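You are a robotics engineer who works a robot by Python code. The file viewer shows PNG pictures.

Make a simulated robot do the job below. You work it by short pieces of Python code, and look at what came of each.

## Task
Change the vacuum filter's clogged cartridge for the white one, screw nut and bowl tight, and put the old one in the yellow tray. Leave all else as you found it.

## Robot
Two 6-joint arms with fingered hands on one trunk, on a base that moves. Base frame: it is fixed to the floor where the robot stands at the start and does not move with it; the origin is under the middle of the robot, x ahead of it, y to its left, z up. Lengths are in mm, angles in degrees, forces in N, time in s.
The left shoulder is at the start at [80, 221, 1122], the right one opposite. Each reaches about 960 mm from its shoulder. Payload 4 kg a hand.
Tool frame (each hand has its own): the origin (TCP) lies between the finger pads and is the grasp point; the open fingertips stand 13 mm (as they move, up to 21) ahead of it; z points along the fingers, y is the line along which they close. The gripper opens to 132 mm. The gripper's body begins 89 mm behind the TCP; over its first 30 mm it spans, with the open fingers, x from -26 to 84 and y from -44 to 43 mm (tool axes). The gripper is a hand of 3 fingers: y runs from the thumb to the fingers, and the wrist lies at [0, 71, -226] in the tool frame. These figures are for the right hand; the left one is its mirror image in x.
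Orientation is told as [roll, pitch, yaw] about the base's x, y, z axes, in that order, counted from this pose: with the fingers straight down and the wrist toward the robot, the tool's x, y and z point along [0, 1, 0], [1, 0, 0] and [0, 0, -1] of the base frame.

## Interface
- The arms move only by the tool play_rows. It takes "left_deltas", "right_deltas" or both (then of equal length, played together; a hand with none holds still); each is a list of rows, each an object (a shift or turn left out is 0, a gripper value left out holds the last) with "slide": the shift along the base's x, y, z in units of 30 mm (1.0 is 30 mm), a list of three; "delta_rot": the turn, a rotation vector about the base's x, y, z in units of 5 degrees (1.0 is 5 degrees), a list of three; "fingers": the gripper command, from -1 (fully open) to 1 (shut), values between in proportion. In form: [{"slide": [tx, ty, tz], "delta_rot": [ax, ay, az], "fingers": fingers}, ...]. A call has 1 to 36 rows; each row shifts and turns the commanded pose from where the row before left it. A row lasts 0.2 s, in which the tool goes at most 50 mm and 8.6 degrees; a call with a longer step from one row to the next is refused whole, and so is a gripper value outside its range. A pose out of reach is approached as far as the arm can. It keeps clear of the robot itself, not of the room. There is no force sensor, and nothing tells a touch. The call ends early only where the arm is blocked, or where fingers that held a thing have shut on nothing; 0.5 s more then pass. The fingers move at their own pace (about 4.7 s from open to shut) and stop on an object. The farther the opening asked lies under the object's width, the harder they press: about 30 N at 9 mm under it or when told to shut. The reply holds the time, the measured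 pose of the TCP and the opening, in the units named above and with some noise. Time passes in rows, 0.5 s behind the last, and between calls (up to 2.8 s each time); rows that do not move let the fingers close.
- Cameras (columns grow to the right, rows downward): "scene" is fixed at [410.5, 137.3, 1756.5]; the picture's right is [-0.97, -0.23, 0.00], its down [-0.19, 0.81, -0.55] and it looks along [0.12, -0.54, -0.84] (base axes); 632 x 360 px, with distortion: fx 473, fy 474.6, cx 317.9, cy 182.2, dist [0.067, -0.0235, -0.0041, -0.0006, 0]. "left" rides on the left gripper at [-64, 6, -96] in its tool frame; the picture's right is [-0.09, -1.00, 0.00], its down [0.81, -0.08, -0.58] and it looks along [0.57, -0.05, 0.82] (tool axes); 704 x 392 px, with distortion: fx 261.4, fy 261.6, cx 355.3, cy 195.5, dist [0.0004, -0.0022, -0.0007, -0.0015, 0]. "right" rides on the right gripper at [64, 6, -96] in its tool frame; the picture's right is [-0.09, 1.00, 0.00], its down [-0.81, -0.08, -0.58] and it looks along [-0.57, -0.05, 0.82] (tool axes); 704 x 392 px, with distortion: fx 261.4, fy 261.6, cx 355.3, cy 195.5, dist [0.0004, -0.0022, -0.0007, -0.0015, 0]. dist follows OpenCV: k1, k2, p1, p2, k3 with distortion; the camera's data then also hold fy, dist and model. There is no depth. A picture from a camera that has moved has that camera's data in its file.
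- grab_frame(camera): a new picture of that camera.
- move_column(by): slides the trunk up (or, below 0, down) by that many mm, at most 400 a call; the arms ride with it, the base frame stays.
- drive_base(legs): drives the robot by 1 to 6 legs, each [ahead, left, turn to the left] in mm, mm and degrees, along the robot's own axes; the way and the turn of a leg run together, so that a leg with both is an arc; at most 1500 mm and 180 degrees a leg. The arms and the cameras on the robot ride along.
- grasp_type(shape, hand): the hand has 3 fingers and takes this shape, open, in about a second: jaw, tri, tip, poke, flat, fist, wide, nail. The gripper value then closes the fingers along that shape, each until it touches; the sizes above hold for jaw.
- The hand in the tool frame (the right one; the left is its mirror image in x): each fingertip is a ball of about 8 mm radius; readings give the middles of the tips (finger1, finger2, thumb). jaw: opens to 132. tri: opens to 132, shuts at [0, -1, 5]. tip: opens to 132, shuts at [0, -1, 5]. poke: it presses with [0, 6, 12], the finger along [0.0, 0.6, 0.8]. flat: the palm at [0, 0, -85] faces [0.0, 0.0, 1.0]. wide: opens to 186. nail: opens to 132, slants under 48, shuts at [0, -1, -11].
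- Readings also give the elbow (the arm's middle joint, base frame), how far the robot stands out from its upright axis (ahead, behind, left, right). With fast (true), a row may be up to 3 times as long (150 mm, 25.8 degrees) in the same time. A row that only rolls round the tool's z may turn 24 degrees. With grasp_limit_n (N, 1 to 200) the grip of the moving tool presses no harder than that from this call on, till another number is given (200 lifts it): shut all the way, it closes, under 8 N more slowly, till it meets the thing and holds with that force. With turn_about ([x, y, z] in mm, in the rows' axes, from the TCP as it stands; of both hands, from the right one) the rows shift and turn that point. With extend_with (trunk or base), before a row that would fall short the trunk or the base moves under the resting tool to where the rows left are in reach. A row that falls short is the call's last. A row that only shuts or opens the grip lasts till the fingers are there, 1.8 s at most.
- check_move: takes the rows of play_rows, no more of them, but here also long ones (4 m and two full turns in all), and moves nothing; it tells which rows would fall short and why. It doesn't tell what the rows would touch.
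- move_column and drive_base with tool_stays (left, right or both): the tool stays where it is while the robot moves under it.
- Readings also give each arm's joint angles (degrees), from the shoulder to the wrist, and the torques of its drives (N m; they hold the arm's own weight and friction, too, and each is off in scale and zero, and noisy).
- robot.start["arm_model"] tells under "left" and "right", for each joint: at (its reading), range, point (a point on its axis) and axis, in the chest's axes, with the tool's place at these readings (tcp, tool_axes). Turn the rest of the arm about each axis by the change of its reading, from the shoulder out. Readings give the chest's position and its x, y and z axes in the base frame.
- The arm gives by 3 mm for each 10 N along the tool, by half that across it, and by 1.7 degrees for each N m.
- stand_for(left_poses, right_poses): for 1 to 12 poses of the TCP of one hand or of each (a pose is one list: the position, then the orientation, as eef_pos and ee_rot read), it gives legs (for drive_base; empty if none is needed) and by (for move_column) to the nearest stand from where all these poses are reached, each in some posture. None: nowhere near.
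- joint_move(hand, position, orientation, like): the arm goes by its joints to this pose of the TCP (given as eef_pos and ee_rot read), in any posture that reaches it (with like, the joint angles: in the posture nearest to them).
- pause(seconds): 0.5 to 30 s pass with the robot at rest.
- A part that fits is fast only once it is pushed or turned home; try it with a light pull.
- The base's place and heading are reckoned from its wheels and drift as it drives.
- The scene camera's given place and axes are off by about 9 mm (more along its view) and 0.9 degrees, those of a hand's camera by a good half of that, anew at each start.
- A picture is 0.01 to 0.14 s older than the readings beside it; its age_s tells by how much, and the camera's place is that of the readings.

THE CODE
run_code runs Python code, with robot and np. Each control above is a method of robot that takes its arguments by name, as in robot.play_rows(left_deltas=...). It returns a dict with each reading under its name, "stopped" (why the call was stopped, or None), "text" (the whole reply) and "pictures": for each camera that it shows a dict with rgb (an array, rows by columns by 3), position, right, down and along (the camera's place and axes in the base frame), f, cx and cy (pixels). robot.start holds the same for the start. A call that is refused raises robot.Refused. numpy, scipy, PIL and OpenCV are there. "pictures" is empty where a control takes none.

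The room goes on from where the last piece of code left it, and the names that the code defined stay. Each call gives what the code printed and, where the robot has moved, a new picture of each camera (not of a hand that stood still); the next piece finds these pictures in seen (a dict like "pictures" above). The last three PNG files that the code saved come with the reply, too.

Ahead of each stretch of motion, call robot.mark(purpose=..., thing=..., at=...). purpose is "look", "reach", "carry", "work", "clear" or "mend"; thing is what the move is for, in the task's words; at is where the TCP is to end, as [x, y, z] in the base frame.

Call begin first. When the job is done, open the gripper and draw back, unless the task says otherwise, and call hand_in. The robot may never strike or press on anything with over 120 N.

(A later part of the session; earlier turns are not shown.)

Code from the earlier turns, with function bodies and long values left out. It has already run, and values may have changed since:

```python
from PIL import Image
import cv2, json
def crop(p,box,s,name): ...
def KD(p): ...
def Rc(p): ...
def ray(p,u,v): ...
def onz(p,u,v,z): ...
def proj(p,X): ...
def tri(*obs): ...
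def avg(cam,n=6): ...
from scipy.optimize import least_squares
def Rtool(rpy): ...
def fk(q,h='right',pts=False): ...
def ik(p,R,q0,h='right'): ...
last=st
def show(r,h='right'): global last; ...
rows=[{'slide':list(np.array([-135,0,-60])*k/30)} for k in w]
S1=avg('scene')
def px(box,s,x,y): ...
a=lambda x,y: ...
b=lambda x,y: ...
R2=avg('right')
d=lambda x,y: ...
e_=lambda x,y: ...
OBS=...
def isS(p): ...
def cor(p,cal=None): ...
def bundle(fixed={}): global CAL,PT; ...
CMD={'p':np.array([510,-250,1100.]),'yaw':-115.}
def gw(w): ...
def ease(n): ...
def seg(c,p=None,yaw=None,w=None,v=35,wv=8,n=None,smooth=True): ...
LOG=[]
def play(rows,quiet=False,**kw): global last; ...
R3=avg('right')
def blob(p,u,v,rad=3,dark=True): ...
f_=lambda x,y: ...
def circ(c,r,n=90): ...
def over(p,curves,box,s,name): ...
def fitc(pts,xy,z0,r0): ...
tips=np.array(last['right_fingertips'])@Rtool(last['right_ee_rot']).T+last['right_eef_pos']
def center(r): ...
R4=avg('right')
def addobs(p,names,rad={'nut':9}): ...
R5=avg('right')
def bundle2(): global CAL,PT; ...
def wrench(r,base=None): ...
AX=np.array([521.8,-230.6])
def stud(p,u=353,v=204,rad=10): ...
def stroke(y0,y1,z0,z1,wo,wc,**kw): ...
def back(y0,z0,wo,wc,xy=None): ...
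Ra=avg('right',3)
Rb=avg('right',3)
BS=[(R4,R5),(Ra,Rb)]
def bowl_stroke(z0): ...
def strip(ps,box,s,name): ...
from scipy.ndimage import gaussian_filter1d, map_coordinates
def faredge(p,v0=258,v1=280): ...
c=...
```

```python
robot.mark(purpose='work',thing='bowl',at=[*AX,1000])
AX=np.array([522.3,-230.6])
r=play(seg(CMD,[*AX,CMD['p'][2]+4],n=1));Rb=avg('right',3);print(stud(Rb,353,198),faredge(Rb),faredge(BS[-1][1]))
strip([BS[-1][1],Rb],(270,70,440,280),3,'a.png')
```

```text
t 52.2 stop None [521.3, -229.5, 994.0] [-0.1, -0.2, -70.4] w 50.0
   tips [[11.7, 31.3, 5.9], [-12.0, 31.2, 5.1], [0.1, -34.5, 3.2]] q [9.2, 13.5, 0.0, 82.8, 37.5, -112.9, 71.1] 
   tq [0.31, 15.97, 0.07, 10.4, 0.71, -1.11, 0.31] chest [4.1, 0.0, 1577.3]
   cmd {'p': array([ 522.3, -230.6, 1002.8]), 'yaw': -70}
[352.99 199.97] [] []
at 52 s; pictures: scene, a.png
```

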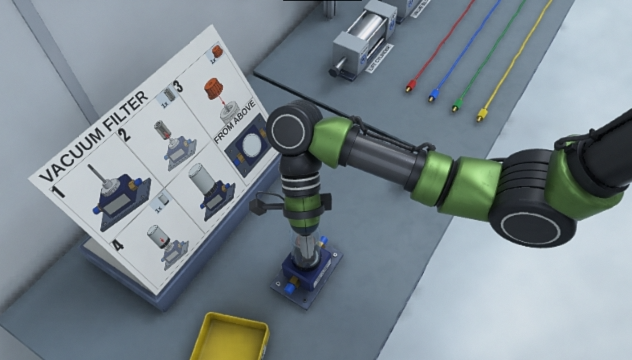

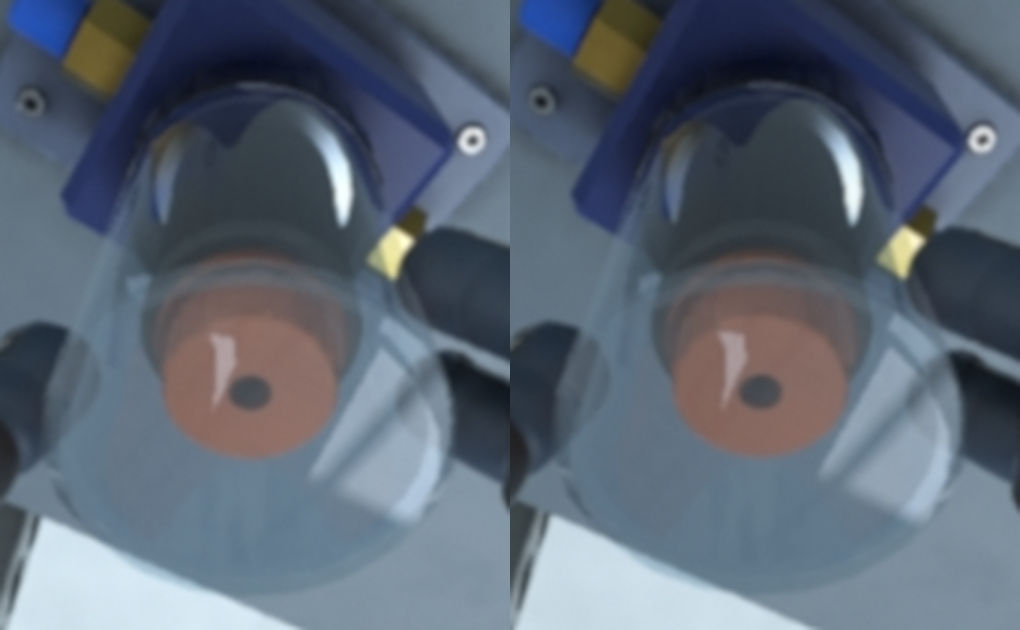

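```python
def bowl_stroke(z0,lift=4.5):
    robot.mark(purpose='work',thing='bowl',at=[*AX,z0+lift])
    r=play(back(-167,z0,66,42),quiet=True);Ra=avg('right',3);print(r['right_eef_pos'],r['right_gripper_width'],r['right_joint torques'])
    if r['stopped']: return None
    s0=stud(Ra,353,199);ze=990.7+(205.9-s0[1])/1.38;print('z est',ze,'cmd',z0,'rise',[round((x-s0[1]+(205.9-s0[1])*.27)/1.75-36.39,2) for x in faredge(Ra,250)]);CMD['p'][2]=ze
    r=play(seg(CMD,[*AX,ze+lift],-70,wv=8.4),quiet=True);Rb=avg('right',3);print(r['right_eef_pos'],r['right_ee_rot'],r['right_gripper_width'],r['right_joint torques'])
    BS.append((Ra,Rb));s1=stud(Rb,353,197);print('stud',s0,s1,s0[1]-s1[1]);return None if r['stopped'] else s0[1]-s1[1]
CMD['p'][2]=999
s=bowl_stroke(995)
if s is not None and s<3.5: s=bowl_stroke(995.5)
```

```text
[522.5, -230.9, 994.2] 49.7 [0.8, 8.38, 0.36, 8.6, 0.28, 0.38, -0.05]
z est 995.4915586262275 cmd 995 rise [np.float64(-0.81), np.float64(2.61)]
[522.0, -229.9, 995.5] [-0.1, -0.2, -70.4] 49.6 [1.69, 17.16, 0.2, 10.05, 0.38, -0.82, 0.28]
stud [354.95 199.29] [353.88 197.32] 1.9713927748246078
[522.1, -230.8, 996.4] 49.8 [0.06, 8.43, 0.56, 7.71, 0.1, -0.04, 0.11]
z est 996.0043682823917 cmd 995.5 rise [np.float64(-0.2), np.float64(3.27)]
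[522.7, -230.4, 996.6] [0.2, -0.2, -70.1] 49.6 [1.76, 15.17, 0.07, 8.41, -0.11, -1.2, 0.46]
stud [354.38 198.58] [353.64 196.44] 2.1363691417722066
at 67 s; pictures: scene
```

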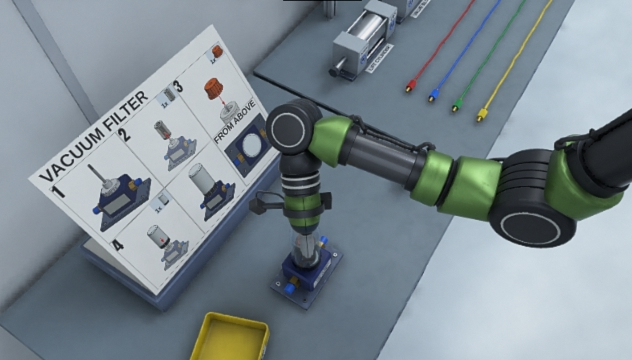

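```python
s=bowl_stroke(996)
if s is not None and s<3.5: s=bowl_stroke(996.5)
strip(list(BS[-1]),(270,70,440,280),3,'a.png')
```

```text
[523.4, -229.7, 996.5] 50.1 [0.42, 8.74, 0.41, 8.12, -0.03, 0.25, -0.07]
z est 996.6715710211879 cmd 996 rise [np.float64(0.58), np.float64(4.02)]
[521.7, -230.4, 996.6] [-0.2, -0.1, -70.1] 50.0 [2.36, 17.36, 0.68, 10.09, 0.25, -0.84, 0.26]
stud [354.63 197.66] [353.26 195.56] 2.09928753774426
[523.5, -232.5, 997.7] 49.1 [0.02, 8.2, 0.17, 7.5, 0.22, -0.05, 0.14]
z est 996.3834594175188 cmd 996.5 rise [np.float64(0.64), np.float64(4.09)]
[522.2, -229.8, 997.7] [0.2, 0.0, -70.2] 49.5 [1.61, 15.53, 0.66, 9.43, 0.07, -1.39, 0.53]
stud [354.92 198.06] [353.16 195.99] 2.063475346532755
at 82 s; pictures: scene, a.png
```

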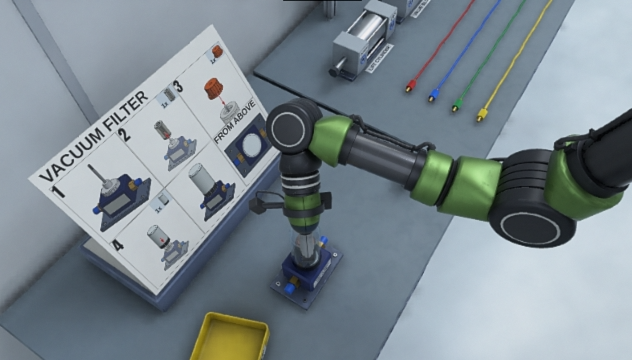

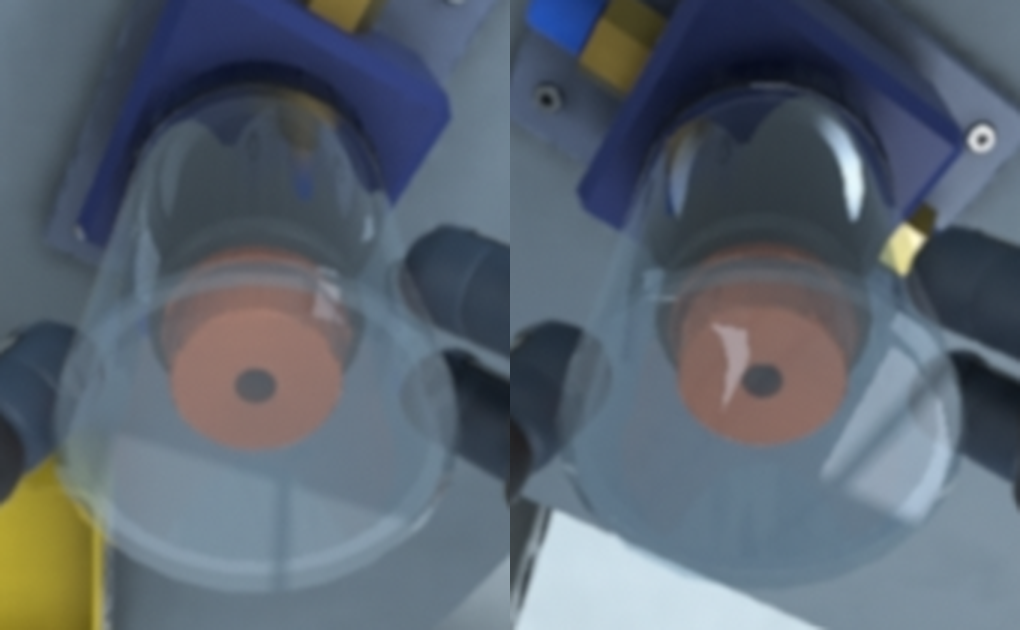

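```python
def bowl_stroke(z0,lift=4.5):
    robot.mark(purpose='work',thing='bowl',at=[*AX,z0+lift])
    r=play(back(-167,z0,66,42),quiet=True);Ra=avg('right',3);print(r['right_eef_pos'],r['right_gripper_width'],r['right_joint torques'])
    if r['stopped']: return None
    s0=stud(Ra,353,199);ze=990.7+(205.9-s0[1])/1.38;print('z est',ze,'cmd',z0,'rise',[round((x-s0[1]+(205.9-s0[1])*.27)/1.75-36.39,2) for x in faredge(Ra,250)]);CMD['p'][2]=ze
    r=play(seg(CMD,[AX[0]+.5,AX[1]+.5,ze+lift],-70,wv=8.4),quiet=True);Rb=avg('right',3);print(r['right_eef_pos'],r['right_ee_rot'],r['right_gripper_width'],r['right_joint torques'])
    BS.append((Ra,Rb));s1=stud(Rb,353,195);print('stud',s0,s1,s0[1]-s1[1]);return None if r['stopped'] else s0[1]-s1[1]
s=bowl_stroke(997)
strip(list(BS[-1]),(270,70,440,280),3,'a.png')
```

```text
[521.8, -231.0, 997.0] 49.5 [0.33, 8.08, 0.3, 8.28, 0.02, 0.23, -0.03]
z est 997.8491825124233 cmd 997 rise [np.float64(1.51), np.float64(5.04)]
[522.2, -230.7, 1002.0] [0.0, -0.1, -70.4] 49.3 [-0.78, 13.35, 0.09, 6.93, 0.52, -0.29, -0.01]
stud [354.62 196.03] [349.35 190.33] 5.7083830180457085
at 89 s; pictures: scene, right, a.png
```

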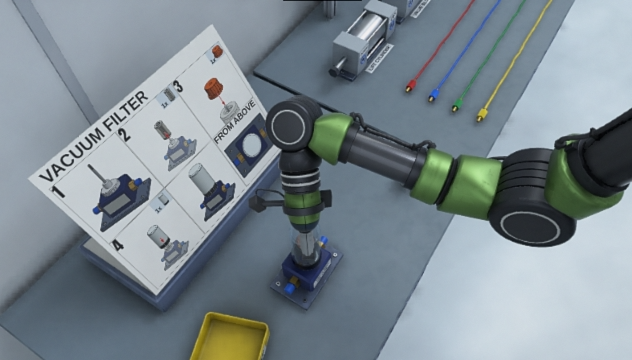

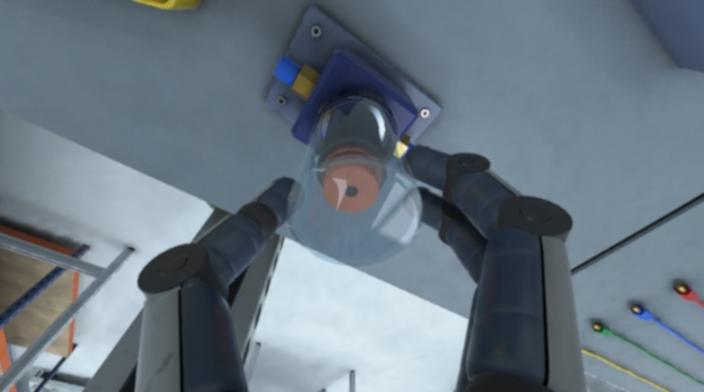

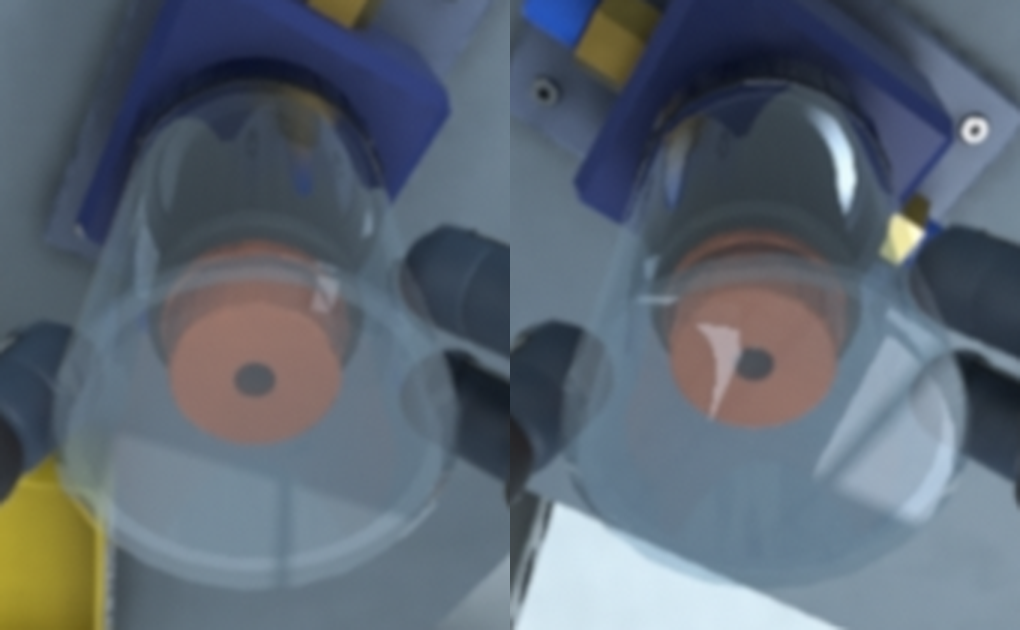

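```python
print('white bottom',fitc([e_(115,400),e_(150,290),e_(230,205),e_(135,450),c(335,543),c(250,525),c(420,522)],PT['white'][:2],850,19))
print('white top',fitc([e_(457,545),e_(550,642),e_(853,380),e_(750,283),c(260,238),c(510,238),c(385,135),c(385,342)],PT['white'][:2],908,19))
print('bowl bot',fitc([a(460,628),a(312,490),a(612,490),a(350,575),a(570,580),(R4,)+px((325,80),5,145,54)],PT['nut'][:2],910,28))
print('bowl top',fitc([f_(178,600),f_(762,600),f_(470,350),f_(470,887),d(195,740),d(715,740),d(460,492),d(460,1012),(R4,351,269.6)],PT['nut'][:2],1010,27))
print(proj(cor(R3),tips))
Bfree=BS[-1][1]
CMD['p']=np.array([522.3,-230.7,1002.])
c0=dict(CMD)
rows=seg(c0,[522.3,-230.3,1012],-77,n=1)+seg(c0,[522.3,-230.3,1110],-120,v=18,smooth=False)+seg(c0,[485,-345,1110],-135,n=4,smooth=False)+seg(c0,[465,-410,1050],-140,n=3,smooth=False)+seg(c0,[465,-410,950],v=30)
print(len(rows),robot.check_move(right_deltas=rows)['text'])
```

```text
Traceback (most recent call last):
  File "code27", line 2, in <module>
    print('white bottom',fitc([e_(115,400),e_(150,290),e_(230,205),e_(135,450),c(335,543),c(250,525),c(420,522)],PT['white'][:2],850,19))
                                                                               ~^^^^^^^^^
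TypeError: 'dict' object is not callable
at 89 s; pictures: none, as the robot has not moved
```

```python
c_=lambda x,y:(S1,)+px((385,150),14,x,y)
print('white bottom',fitc([e_(115,400),e_(150,290),e_(230,205),e_(135,450),c_(335,543),c_(250,525),c_(420,522)],PT['white'][:2],850,19))
print('white top',fitc([e_(457,545),e_(550,642),e_(853,380),e_(750,283),c_(260,238),c_(510,238),c_(385,135),c_(385,342)],PT['white'][:2],908,19))
print('bowl bot',fitc([a(460,628),a(312,490),a(612,490),a(350,575),a(570,580),(R4,)+px((325,80),5,145,54)],PT['nut'][:2],910,28))
print('bowl top',fitc([f_(178,600),f_(762,600),f_(470,350),f_(470,887),d(195,740),d(715,740),d(460,492),d(460,1012),(R4,351,269.6)],PT['nut'][:2],1010,27))
print(proj(cor(R3),tips))
Bfree=BS[-1][1]
CMD['p']=np.array([522.3,-230.7,1002.])
c0=dict(CMD)
rows=seg(c0,[522.3,-230.3,1012],-77,n=1)+seg(c0,[522.3,-230.3,1110],-120,v=18,smooth=False)+seg(c0,[485,-345,1110],-135,n=4,smooth=False)+seg(c0,[465,-410,1050],-140,n=3,smooth=False)+seg(c0,[465,-410,950],v=30)
print(len(rows),robot.check_move(right_deltas=rows)['text'])
```

```text
white bottom (array([851.65,  20.39]), array([-0.53, -0.73, -0.4 , -0.47, -0.07,  1.99,  0.2 ]))
white top (array([908.64,  19.63]), array([-0.87,  1.12,  0.16, -0.68,  0.37, -0.76, -0.39,  1.05]))
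bowl bot (array([909.15,  28.93]), array([ 0.59,  0.42, -0.17, -0.47, -0.33, -0.05]))
bowl top (array([1008.51,   27.97]), array([ 0.96, -1.39,  0.82, -0.82, -0.92,  0.2 , -0.15,  0.92,  0.38]))
[[465.71 162.03]
 [457.93 204.14]
 [249.88 200.36]]
19 every row is in reach
right fingertips at the last pose, as now bent (base frame): [[448.0, -440.0, 945.0], [432.0, -422.0, 945.0], [490.0, -390.0, 947.0]]
at 89 s; pictures: scene
```

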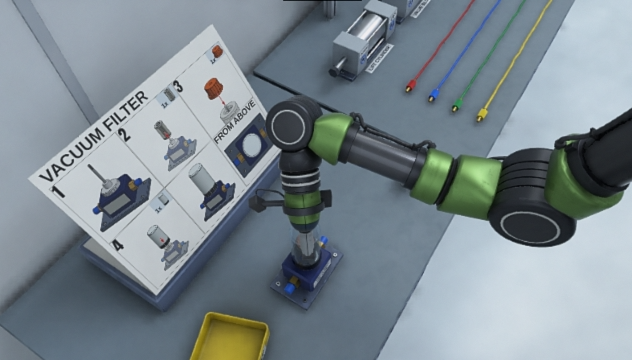

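```python
robot.mark(purpose='carry',thing='bowl',at=[465,-410,934])
rows=seg(CMD,[522.3,-230.3,1012],-77,n=1)+seg(CMD,[522.3,-230.3,1104],-118,v=18,smooth=False)+seg(CMD,[490,-335,1104],-133,n=4)+seg(CMD,[465,-410,1040],-140,n=3,smooth=False)+seg(CMD,[465,-410,944],v=30)
r=play(rows);Rb=avg('right',3);Sb=avg('scene',4)
crop(Rb,(220,30,490,290),3,'a.png');crop(Sb,(280,140,400,300),7,'b.png')
```

```text
t 93.2 stop None [463.1, -411.0, 944.7] [0.0, 0.0, -140.4] w 49.3
   tips [[11.9, 33.0, 4.8], [-12.0, 31.2, 5.1], [-0.2, -32.9, 4.0]] q [35.6, 3.5, 0.0, 87.1, 39.1, -80.9, 101.7] 
   tq [-0.22, 9.97, 0.84, 7.57, 0.73, 0.19, 0.0] chest [0.7, -1.5, 1578.4]
   cmd {'p': array([ 465., -410.,  944.]), 'yaw': -140}
at 93 s; pictures: scene, right, a.png, b.png
```

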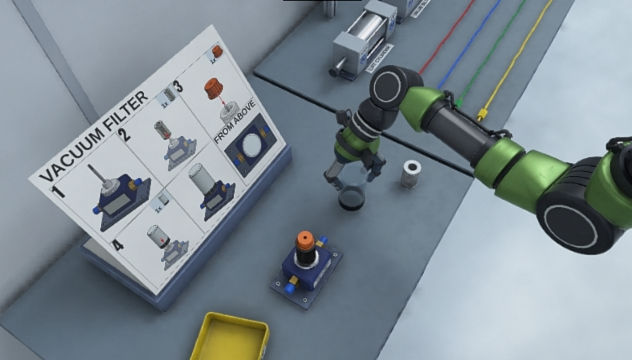

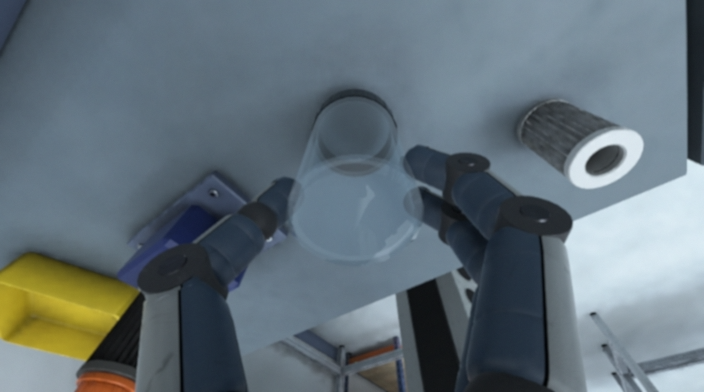

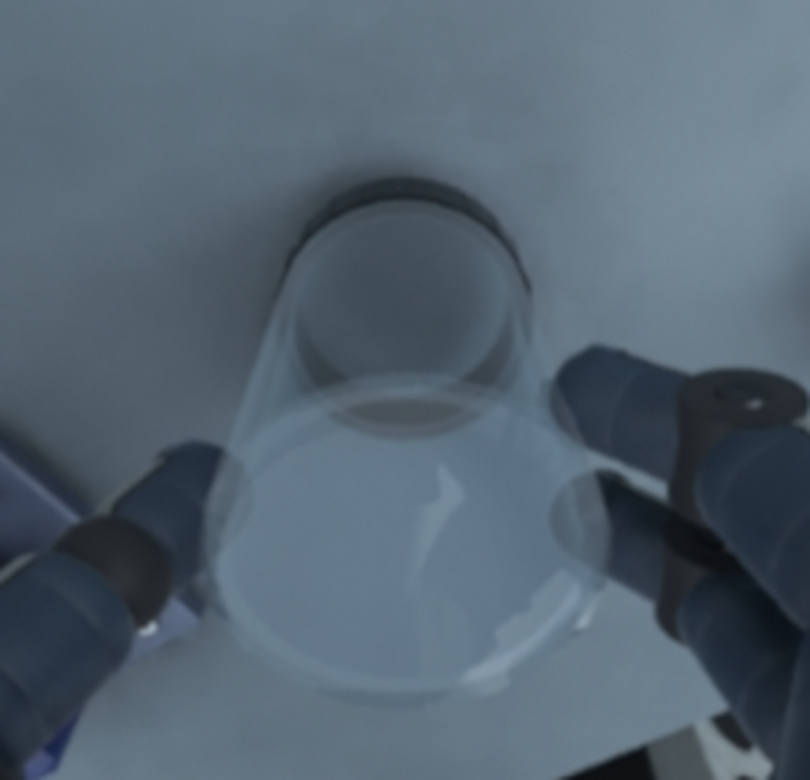

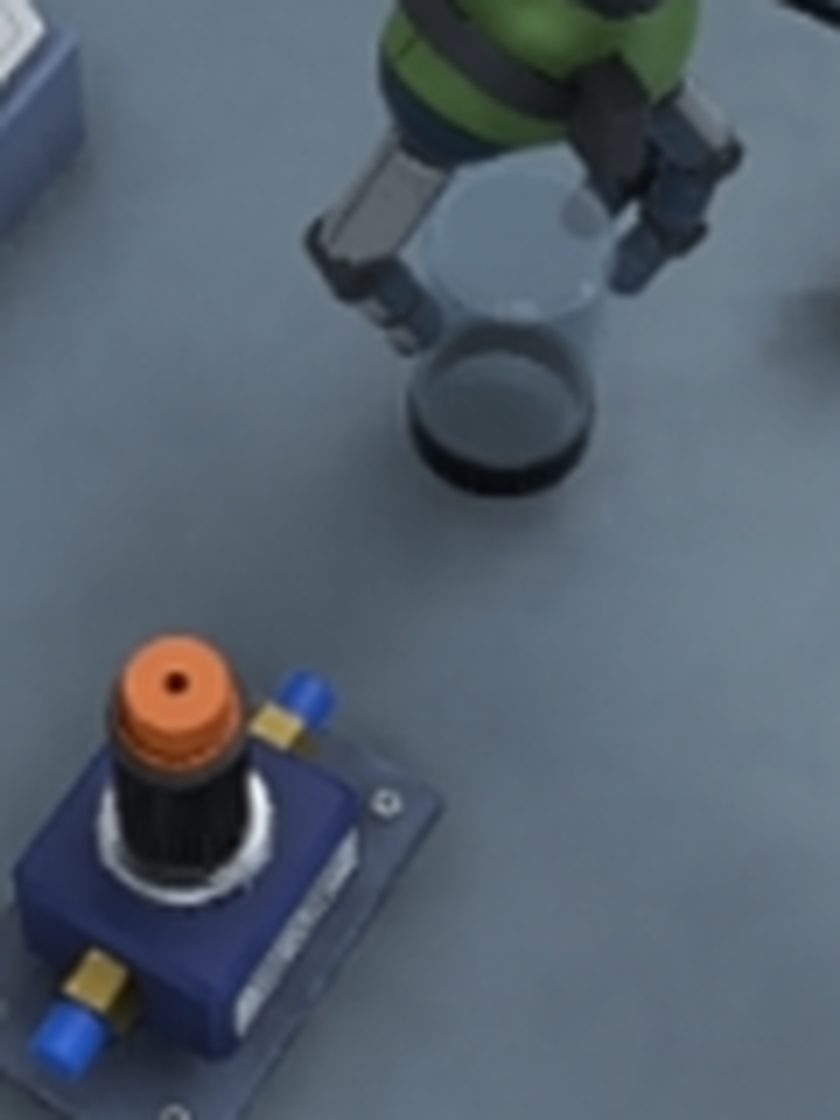

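```python
R6=Rb
crop(R6,(505,85,655,200),7,'a.png')
def ring_center(p,box,z,thr=200):
    g=p['rgb'].astype(float).mean(2)[box[1]:box[3],box[0]:box[2]];s=6
    G=cv2.resize(g,None,fx=s,fy=s,interpolation=cv2.INTER_CUBIC)
    cs,_=cv2.findContours((G>thr).astype(np.uint8),cv2.RETR_LIST,cv2.CHAIN_APPROX_NONE)
    out=[]
    for cc in sorted(cs,key=lambda k:-cv2.contourArea(k))[:2]:
        uv=(cc[::5,0]+.5)/s-.5+box[:2];X=np.array([onz(cor(p),u,v,z)[:2] for u,v in uv])
        s_=least_squares(lambda k:np.linalg.norm(X-k[:2],axis=1)-k[2],[*X.mean(0),15]);print('  ring',s_.x,np.std(s_.fun).round(2));out.append(s_.x)
    return out
o=ring_center(R6,(555,115,655,200),908,175)
uv=proj(cor(R6),[*(o[0][:2]+o[1][:2])/2,908])[0];OBS['white'].append((R6,*uv))
o=ring_center(R2,(590,85,650,140),908,175)
uv=proj(cor(R2),[*(o[0][:2]+o[1][:2])/2,908])[0];print(uv,OBS['white'][2][1:]);OBS['white'][2]=(R2,*uv)
OBS['BR'].append(blob(R6,213.5,193,2.8))
bundle2()
```

```text
ring [ 343.78 -491.68   18.98] 0.11
  ring [ 343.98 -491.72   10.5 ] 0.17
  ring [ 342.46 -493.69   19.58] 0.14
  ring [ 342.85 -493.42   10.24] 0.13
[619.66 111.5 ] (619.8, 111.0)
cal [ 1.53 -4.6  -4.59  0.    0.27  0.08 -2.37  8.43  0.06 -0.52 -0.17 -0.69] 
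sd [0.67 2.04 2.72 0.18 0.15 0.17 4.08 4.62 3.88 0.28 0.25 0.25] rms 0.5070180860419699
nut [ 521.54 -230.09  996.22] [0.49 0.51 3.36]
BL [ 570.32 -187.29  860.13] [0.67 0.67 3.73]
FL [ 510.78 -165.82  861.18] [0.7  0.64 3.66]
FR [ 472.05 -272.26  860.86] [0.55 0.53 3.68]
BR [ 531.89 -293.89  860.55] [0.55 0.58 3.47]
white [ 344.3  -491.79  908.46] [1.07 1.01 3.52]
seam [ 196.86 -547.35  841.79] [3.24 3.75 5.79]
[[-0.05  0.09  0.11 -0.   -0.03  0.05]
 [ 0.44 -0.42 -0.94  0.05 -0.06 -0.12]
 [-0.82 -0.05  0.1  -0.04  0.14  0.04]
 [ 0.56  0.34  0.05  0.04 -0.04 -0.03]
 [-0.22  0.27  0.55  0.12 -0.08  0.01]
 [ 0.03 -0.14 -0.02 -0.13  0.05  0.02]
 [ 0.06 -0.12  0.17  0.01  0.01  0.01]]
at 93 s; pictures: a.png
```

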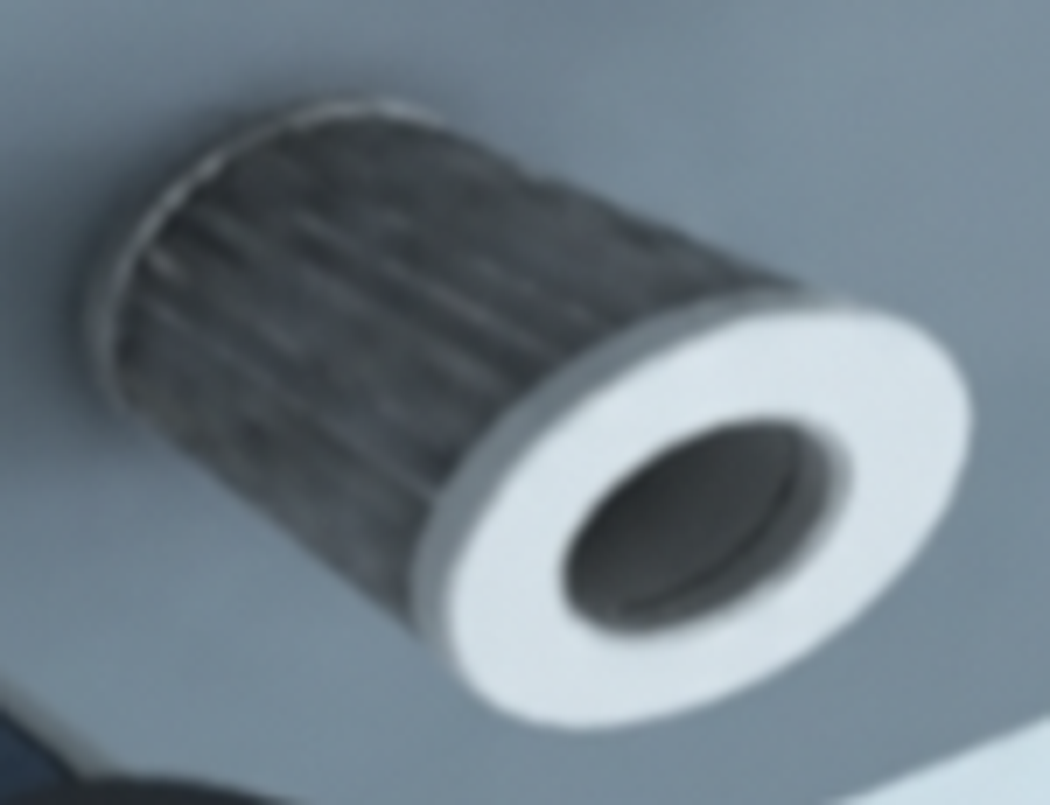

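```python
g_=lambda x,y:(R6,)+px((505,85),7,x,y)
W=PT['white'][:2]
for o in [g_(83,340),g_(110,240),g_(200,152),g_(300,105),g_(370,93)]:
    s_=least_squares(lambda z:np.linalg.norm(onz(cor(o[0]),o[1],o[2],z[0])[:2]-W)-19.1,[845]);print(s_.x)
```

```text
[846.21]
[846.95]
[848.53]
[849.11]
[847.02]
at 93 s; pictures: none, as the robot has not moved
```

```python
r=play(seg(CMD,[465,-410,930],n=3));Rb=avg('right',3)
print(blob(Rb,207,198,2.8)[1:]);o=ring_center(Rb,(565,115,704,230),908.4,175)
strip([R6,Rb],(270,70,440,280),3,'a.png')
```

```text
t 94.1 stop None [464.7, -410.3, 933.1] [0.1, 0.0, -140.4] w 49.3
   tips [[11.9, 33.0, 4.8], [-12.0, 31.2, 5.1], [-0.2, -32.9, 4.0]] q [35.4, 3.7, 0.0, 84.7, 39.3, -79.0, 100.4] 
   tq [-0.73, 8.49, 0.23, 6.01, 0.29, 0.05, 0.1] chest [0.2, -1.0, 1578.5]
   cmd {'p': array([ 465., -410.,  930.]), 'yaw': -140}
(np.float64(206.5349617501007), np.float64(196.32532545966987))
  ring [ 343.31 -492.31   19.01] 0.14
  ring [ 293.93 -487.25   23.38] 7.82
at 94 s; pictures: scene, right, a.png
```

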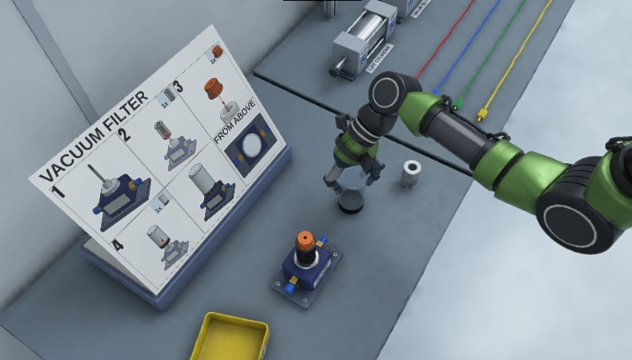

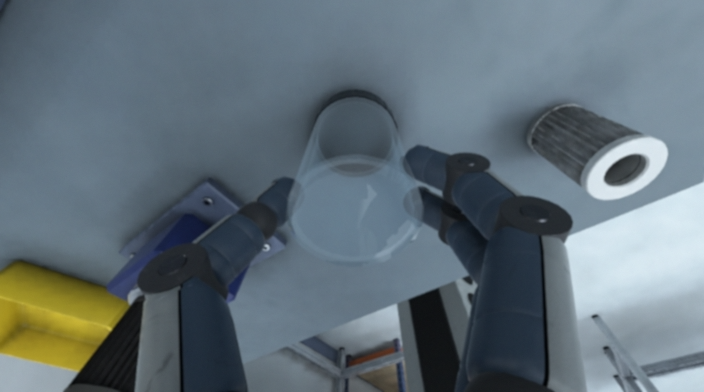

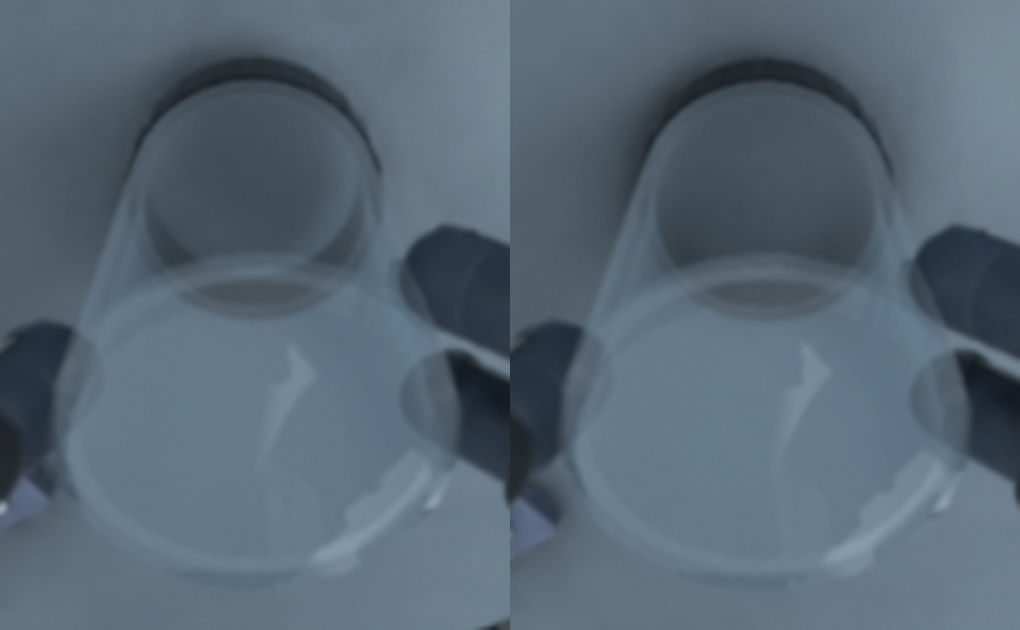

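```python
BOWL=dict(p=np.array([464.3,-410.4,933.]),yaw=-140);Bset=Rb
CMD['p']=np.array([464.3,-410.4,931.])
robot.mark(purpose='clear',thing='bowl',at=[464,-410,985])
r=play([{'fingers':gw(74)}]+seg(CMD,[464.3,-410.4,985],n=3));Bup=avg('right',3)
def ty(yaw): return np.array([np.cos(np.radians(yaw)),np.sin(np.radians(yaw))])
def tx(yaw): return np.array([-np.sin(np.radians(yaw)),np.cos(np.radians(yaw))])
CMD['p'][2]=r['right_eef_pos'][2]
AX=np.array([522.1,-230.5]);NO=1.3
robot.mark(purpose='reach',thing='nut',at=[*AX,994])
r=play(seg(CMD,[485,-345,1028],-150,w=46,n=3)+seg(CMD,[*(AX-NO*ty(-167)),1022],-167,n=4));R7=avg('right',4)
crop(R7,(270,70,440,240),5,'a.png')
```

```text
t 96.2 stop None [463.7, -410.7, 983.9] [0.1, 0.0, -140.4] w 72.7
   tips [[12.6, 45.0, 5.4], [-12.6, 44.8, 5.5], [0.1, -46.6, 3.3]] q [35.5, 3.2, 0.0, 94.0, 38.6, -85.8, 105.9] 
   tq [0.57, 10.31, 0.33, 7.61, 0.6, 0.04, 0.07] chest [0.4, -1.3, 1578.4]
   cmd {'p': array([ 464.3, -410.4,  985. ]), 'yaw': -140}
t 98.1 stop None [522.0, -231.0, 1022.7] [0.0, 0.0, -167.1] w 45.4
   tips [[12.0, 31.1, 5.7], [-11.6, 31.0, 5.1], [0.4, -32.6, 3.7]] q [3.9, -0.8, 0.0, 105.0, 11.8, -65.8, 162.1] 
   tq [-0.46, 9.14, 0.01, 7.88, 0.28, 0.5, 0.09] chest [0.5, 0.3, 1577.4]
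   cmd {'p': array([ 523.37, -230.21, 1022.  ]), 'yaw': -167}
at 98 s; pictures: scene, right, a.png
```

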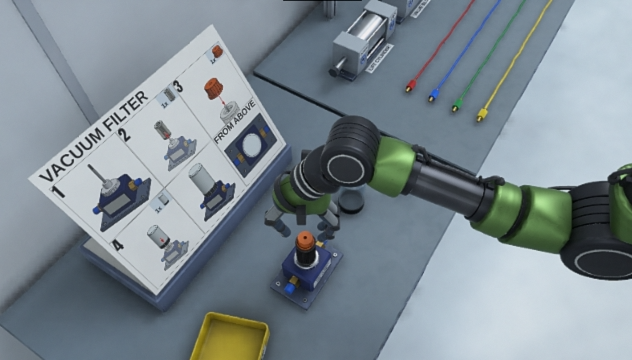

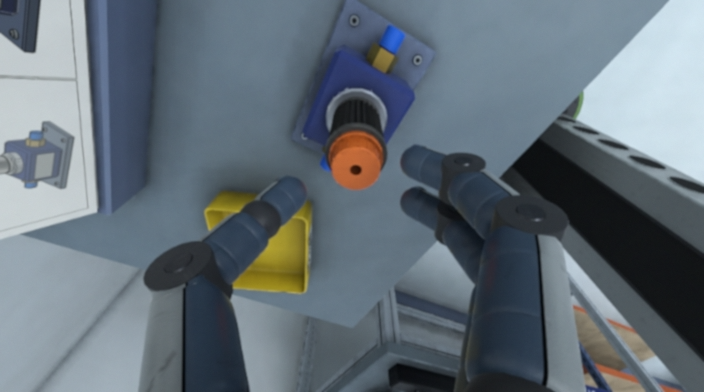

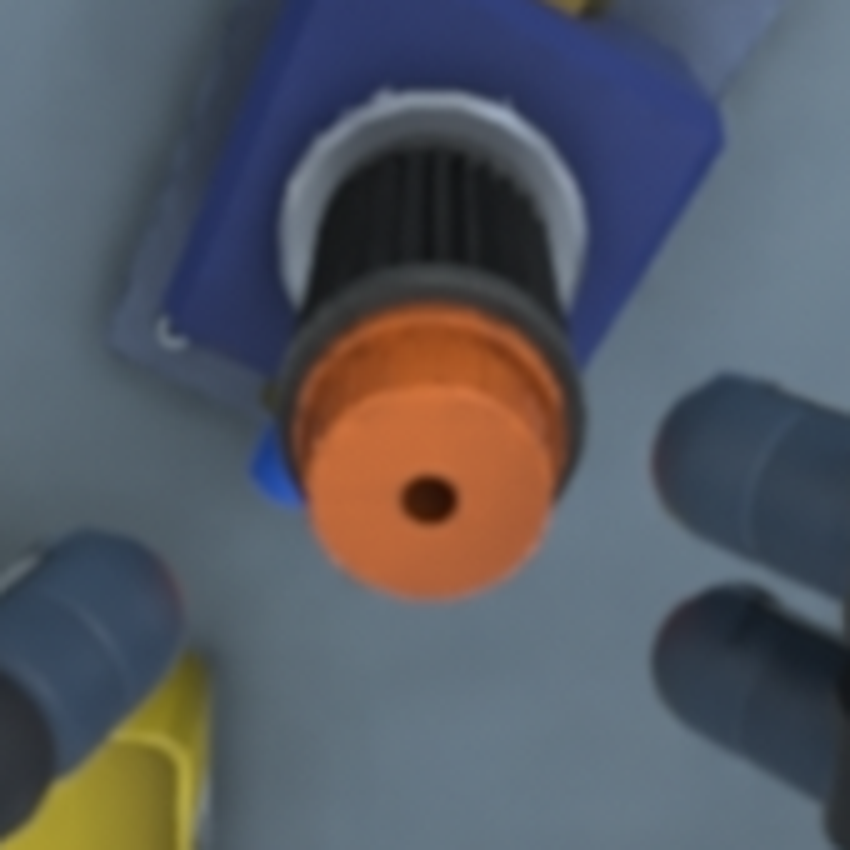

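```python
h_=lambda x,y:(R7,)+px((270,70),5,x,y)
OBS['nut'].append(h_(429,499));OBS['FR'].append(blob(R7,417,60,2.8));OBS['BR'].append(blob(R7,354,20,2.8))
X=onz(cor(R7),*h_(429,499)[1:],996.2);print('nut seen at',X,'TCP',last['right_eef_pos'])
print('top',fitc([h_(308,495),h_(553,490),h_(430,382),h_(430,603)],X[:2],996,13))
print('flange top',fitc([h_(430,320),h_(298,430),h_(567,430),h_(345,350),h_(520,355)],X[:2],982,16))
print('cart top',fitc([h_(430,277),h_(280,420),h_(587,420),h_(330,315),h_(535,318)],X[:2],978,19))
def zfit(o,xy,r): return least_squares(lambda z:np.linalg.norm(onz(cor(o[0]),o[1],o[2],z[0])[:2]-xy)-r,[1000]).x
print('flange bottom',zfit(h_(430,304),X[:2],16),'cart top',zfit(h_(430,277),X[:2],19),'cart bottom',zfit(h_(430,128),X[:2],19),'boss top',zfit(h_(430,104),X[:2],24))
print('boss',fitc([h_(430,92),h_(280,230),h_(588,235),h_(325,128),h_(545,140)],X[:2],918,25))
t=np.array([[12,31,5.2],[-12,31,5.2],[0,-32,3.7]])@Rtool(last['right_ee_rot']).T+last['right_eef_pos'];print((proj(cor(R7),t)+.5-[270,70])*5, 8*261.4*5/np.linalg.norm(t-cor(R7)['position'],axis=1))
```

```text
nut seen at [ 522.05 -230.96  996.2 ] TCP [522.0, -231.0, 1022.7]
top (array([996.13,  13.53]), array([-0.34, -0.01,  0.18,  0.17]))
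flange top (array([984.78,  15.67]), array([ 0.21, -0.32,  0.4 , -0.16, -0.13]))
cart top (array([978.91,  18.33]), array([ 0.23, -0.43,  0.51, -0.25, -0.04]))
flange bottom [980.4] cart top [980.12] cart bottom [917.01] boss top [923.69]
boss (array([917.42,  24.46]), array([-0.24, -0.51,  0.39,  0.36,  0.  ]))
[[761.63 470.87]
 [749.53 683.89]
 [ 97.39 642.73]] [86.36 77.9  80.55]
at 98 s; pictures: none, as the robot has not moved
```

```python
CMD['p']=np.array([522.1,-230.5,1022.5])
r=play(seg(CMD,[*(AX-NO*ty(-167)),996.5],n=3,w=38)+[{'fingers':gw(12)},{}]);center(r);N0=avg('right',4)
crop(N0,(270,100,440,260),6,'a.png');crop(avg('scene',4),(270,200,345,275),12,'b.png')
```

```text
t 100.7 stop None [523.7, -230.1, 996.6] [0.0, -0.4, -167.4] w 22.8
   tips [[12.4, 18.2, 5.2], [-12.3, 17.9, 4.8], [0.1, -16.5, 1.9]] q [3.7, -0.8, 0.0, 100.6, 11.7, -61.7, 161.9] 
   tq [0.0, 11.05, 0.22, 8.53, 0.25, 0.95, -0.03] chest [0.2, 0.3, 1577.4]
   cmd {'p': array([ 523.37, -230.21,  996.5 ]), 'yaw': -167}
   centre tool [0.23 2.98] R 11.5 world [ 520.81 -230.99  991.62]
at 101 s; pictures: scene, right, a.png, b.png
```

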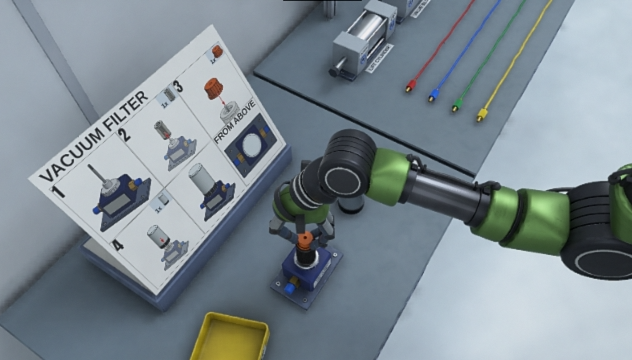

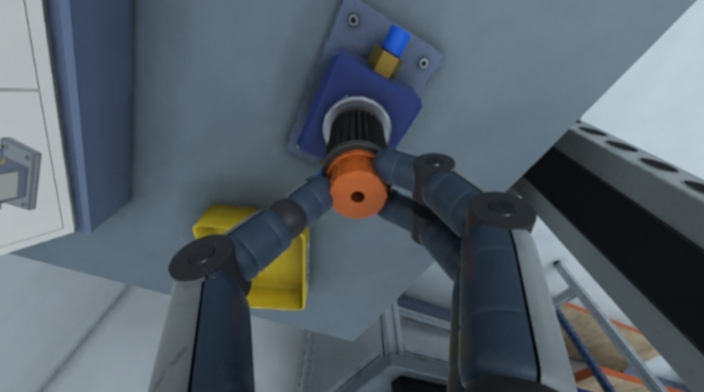

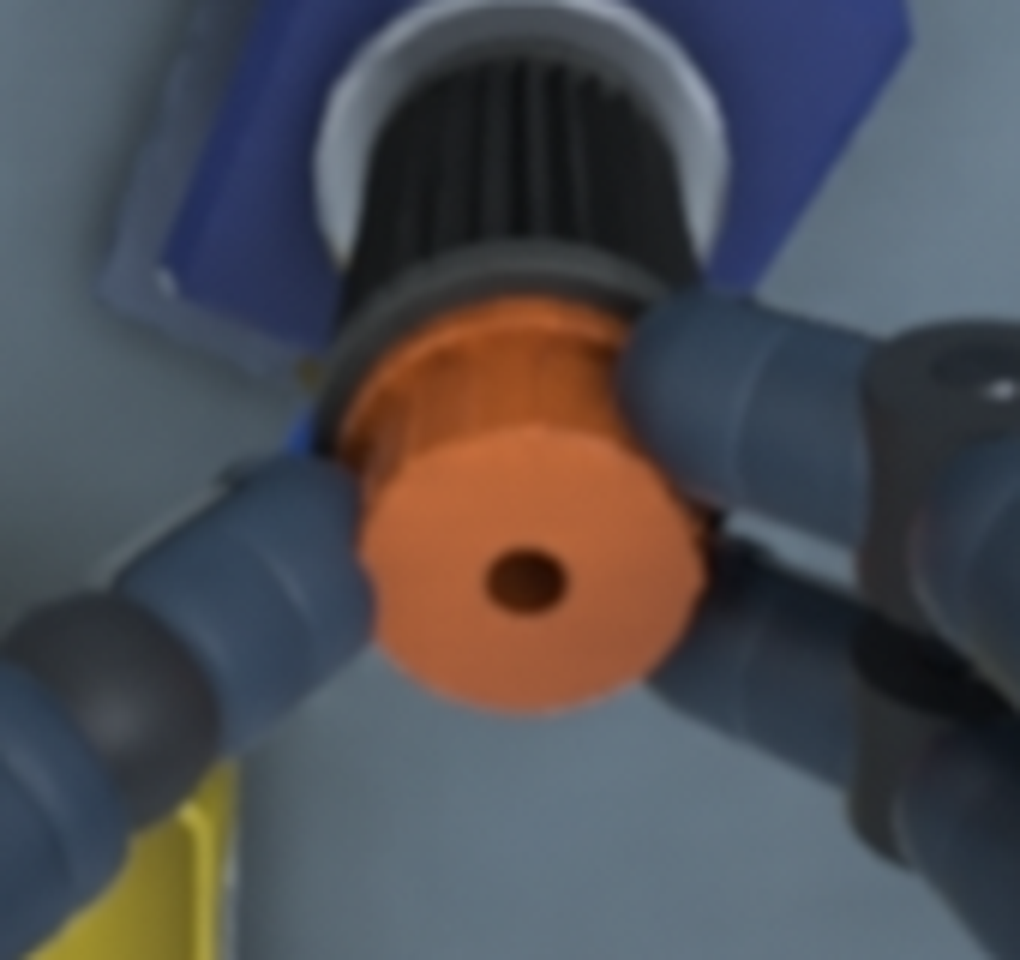

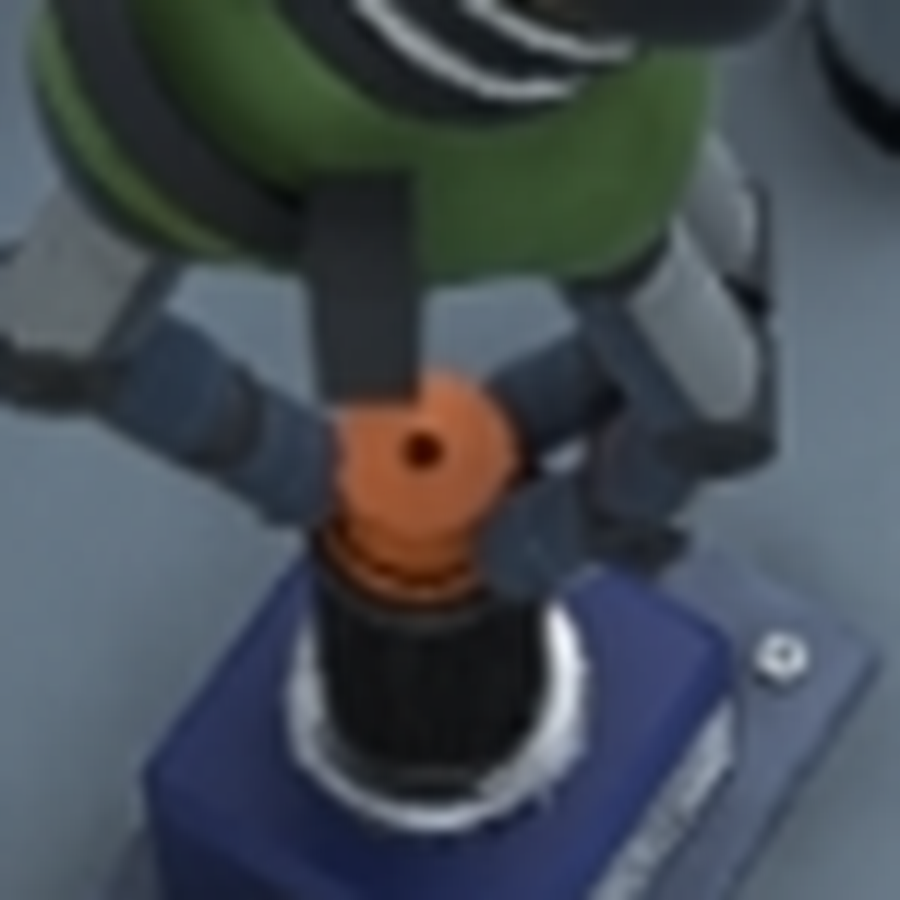

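```python
def hole(p,u=357,v=196): return np.array(blob(p,u,v,11)[1:])
def nuttop(p,z=996.2):
    X=onz(cor(p),*hole(p),z);return X
Rt=Rtool(last['right_ee_rot']);print(hole(N0),nuttop(N0),Rt.T@(nuttop(N0)-last['right_eef_pos']))
NO=2.0
def arc(y1,dz,off,n=None,dxy=(0,0)):
    y0=CMD['yaw'];c0=CMD['p'].copy();c0[:2]+=off*ty(y0)
    n=n or int(np.ceil(abs(y1-y0)/8.4))+1;rows=[]
    for s in np.cumsum(ease(n)):
        y=y0+(y1-y0)*s;rows+=seg(CMD,[*(c0[:2]+np.array(dxy)*s-off*ty(y)),c0[2]+dz*s],y,n=1)
    return rows
robot.mark(purpose='work',thing='nut',at=[*AX,997])
r=play(arc(-70,.5,NO));center(r);N1=avg('right',4);print(hole(N1),nuttop(N1))
strip([N0,N1],(290,100,425,240),4,'a.png')
```

```text
[357.63 196.36] [ 521.34 -229.9   996.2 ] [-0.71  2.26  0.42]
t 103.8 stop None [520.0, -230.6, 996.3] [-0.1, -0.4, -70.5] w 22.5
   tips [[11.8, 17.1, 4.8], [-12.3, 17.9, 4.8], [0.1, -16.5, 1.9]] q [8.9, 13.7, 0.0, 82.8, 37.4, -112.8, 71.5] 
   tq [-0.54, 15.17, 0.31, 7.26, 0.7, 0.58, -0.38] chest [1.5, 0.5, 1577.5]
   cmd {'p': array([ 520.73, -228.78,  997.  ]), 'yaw': np.float64(-69.99999999999997)}
   centre tool [-0.74  2.63] R 11.1 world [ 520.18 -233.36  991.32]
[356.47 196.63] [ 521.26 -229.59  996.2 ]
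at 104 s; pictures: scene, right, a.png
```

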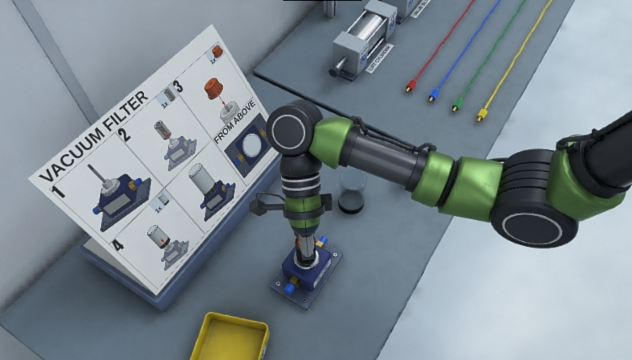

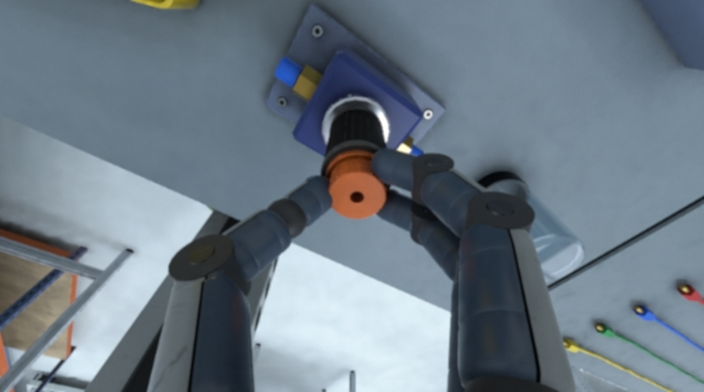

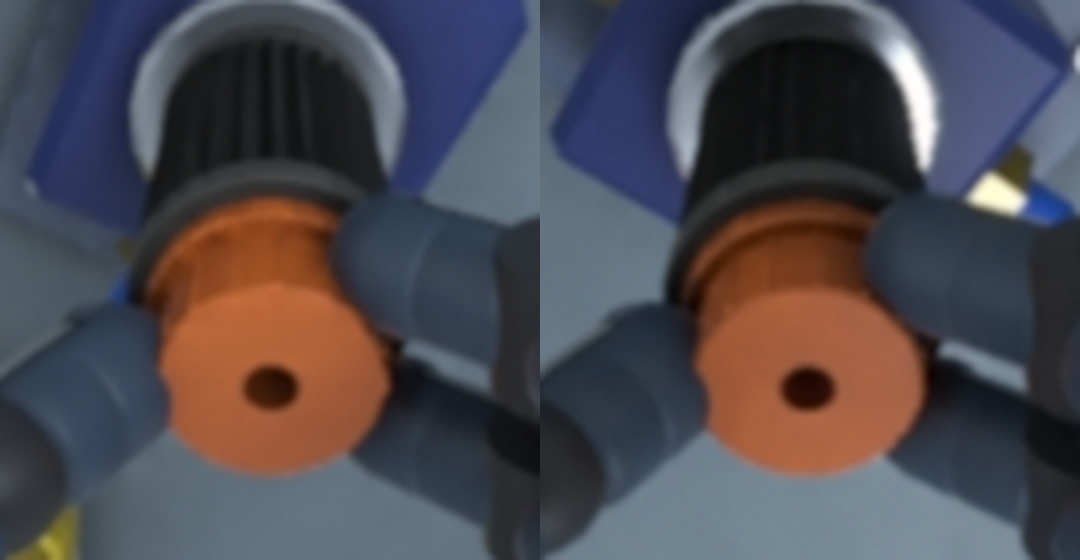

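```python
def edgev(sig,v0,v1):
    d=gaussian_filter1d(sig,1,order=1);i=v0+int(np.argmax(d[v0:v1]));return i+.5*(d[i-1]-d[i+1])/(d[i-1]-2*d[i]+d[i+1])
def nutm(p):
    h=hole(p);u=int(round(h[0]));im=p['rgb'].astype(float)[:,u-4:u+5].mean(1)
    fl=edgev(im[:,0]-im[:,2],138,160);cap=edgev(im[:,2],130,int(fl)-5)
    return np.array([h[0],h[1],fl,cap,fl-cap])
print(nutm(N0),nutm(N1))
NS=[(N0,N1)]
CMD['p'][0]+=.4;AX=np.array([521.4,-230.5])
def nut_stroke(z0,lift=3.5):
    robot.mark(purpose='work',thing='nut',at=[*AX,z0+lift])
    r=play(back(-167,z0,38,12,AX-NO*ty(-167)),quiet=True);Ra=avg('right',3);print(r['right_eef_pos'],r['right_gripper_width'],r['right_joint torques'],nutm(Ra))
    if r['stopped']: return None
    CMD['p'][2]=996.5-(nutm(Ra)[3]-nutm(N0)[3])/.87;print('   z est',CMD['p'][2])
    r=play(arc(-70,lift,NO),quiet=True);Rb=avg('right',3);print(r['right_eef_pos'],r['right_gripper_width'],r['right_joint torques'],nutm(Rb))
    NS.append((Ra,Rb));return None if r['stopped'] else nutm(Rb)[4]-nutm(Ra)[4]
print(nut_stroke(994.5))
strip(list(NS[-1]),(290,100,425,240),4,'a.png')
```

```text
[357.63 196.36 149.27 139.39   9.87] [356.47 196.63 149.74 139.43  10.32]
[524.5, -230.0, 994.8] 21.2 [-0.22, 8.67, 0.25, 7.07, 0.22, 0.51, -0.04] [357.24 198.39 151.08 140.99  10.09]
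   z est 994.6667792741895
[519.5, -229.4, 995.2] 20.5 [-1.51, 17.95, 0.11, 9.42, 1.76, 0.76, -0.85] [355.92 195.02 147.24 134.81  12.43]
2.343988002276319
at 111 s; pictures: scene, a.png
```

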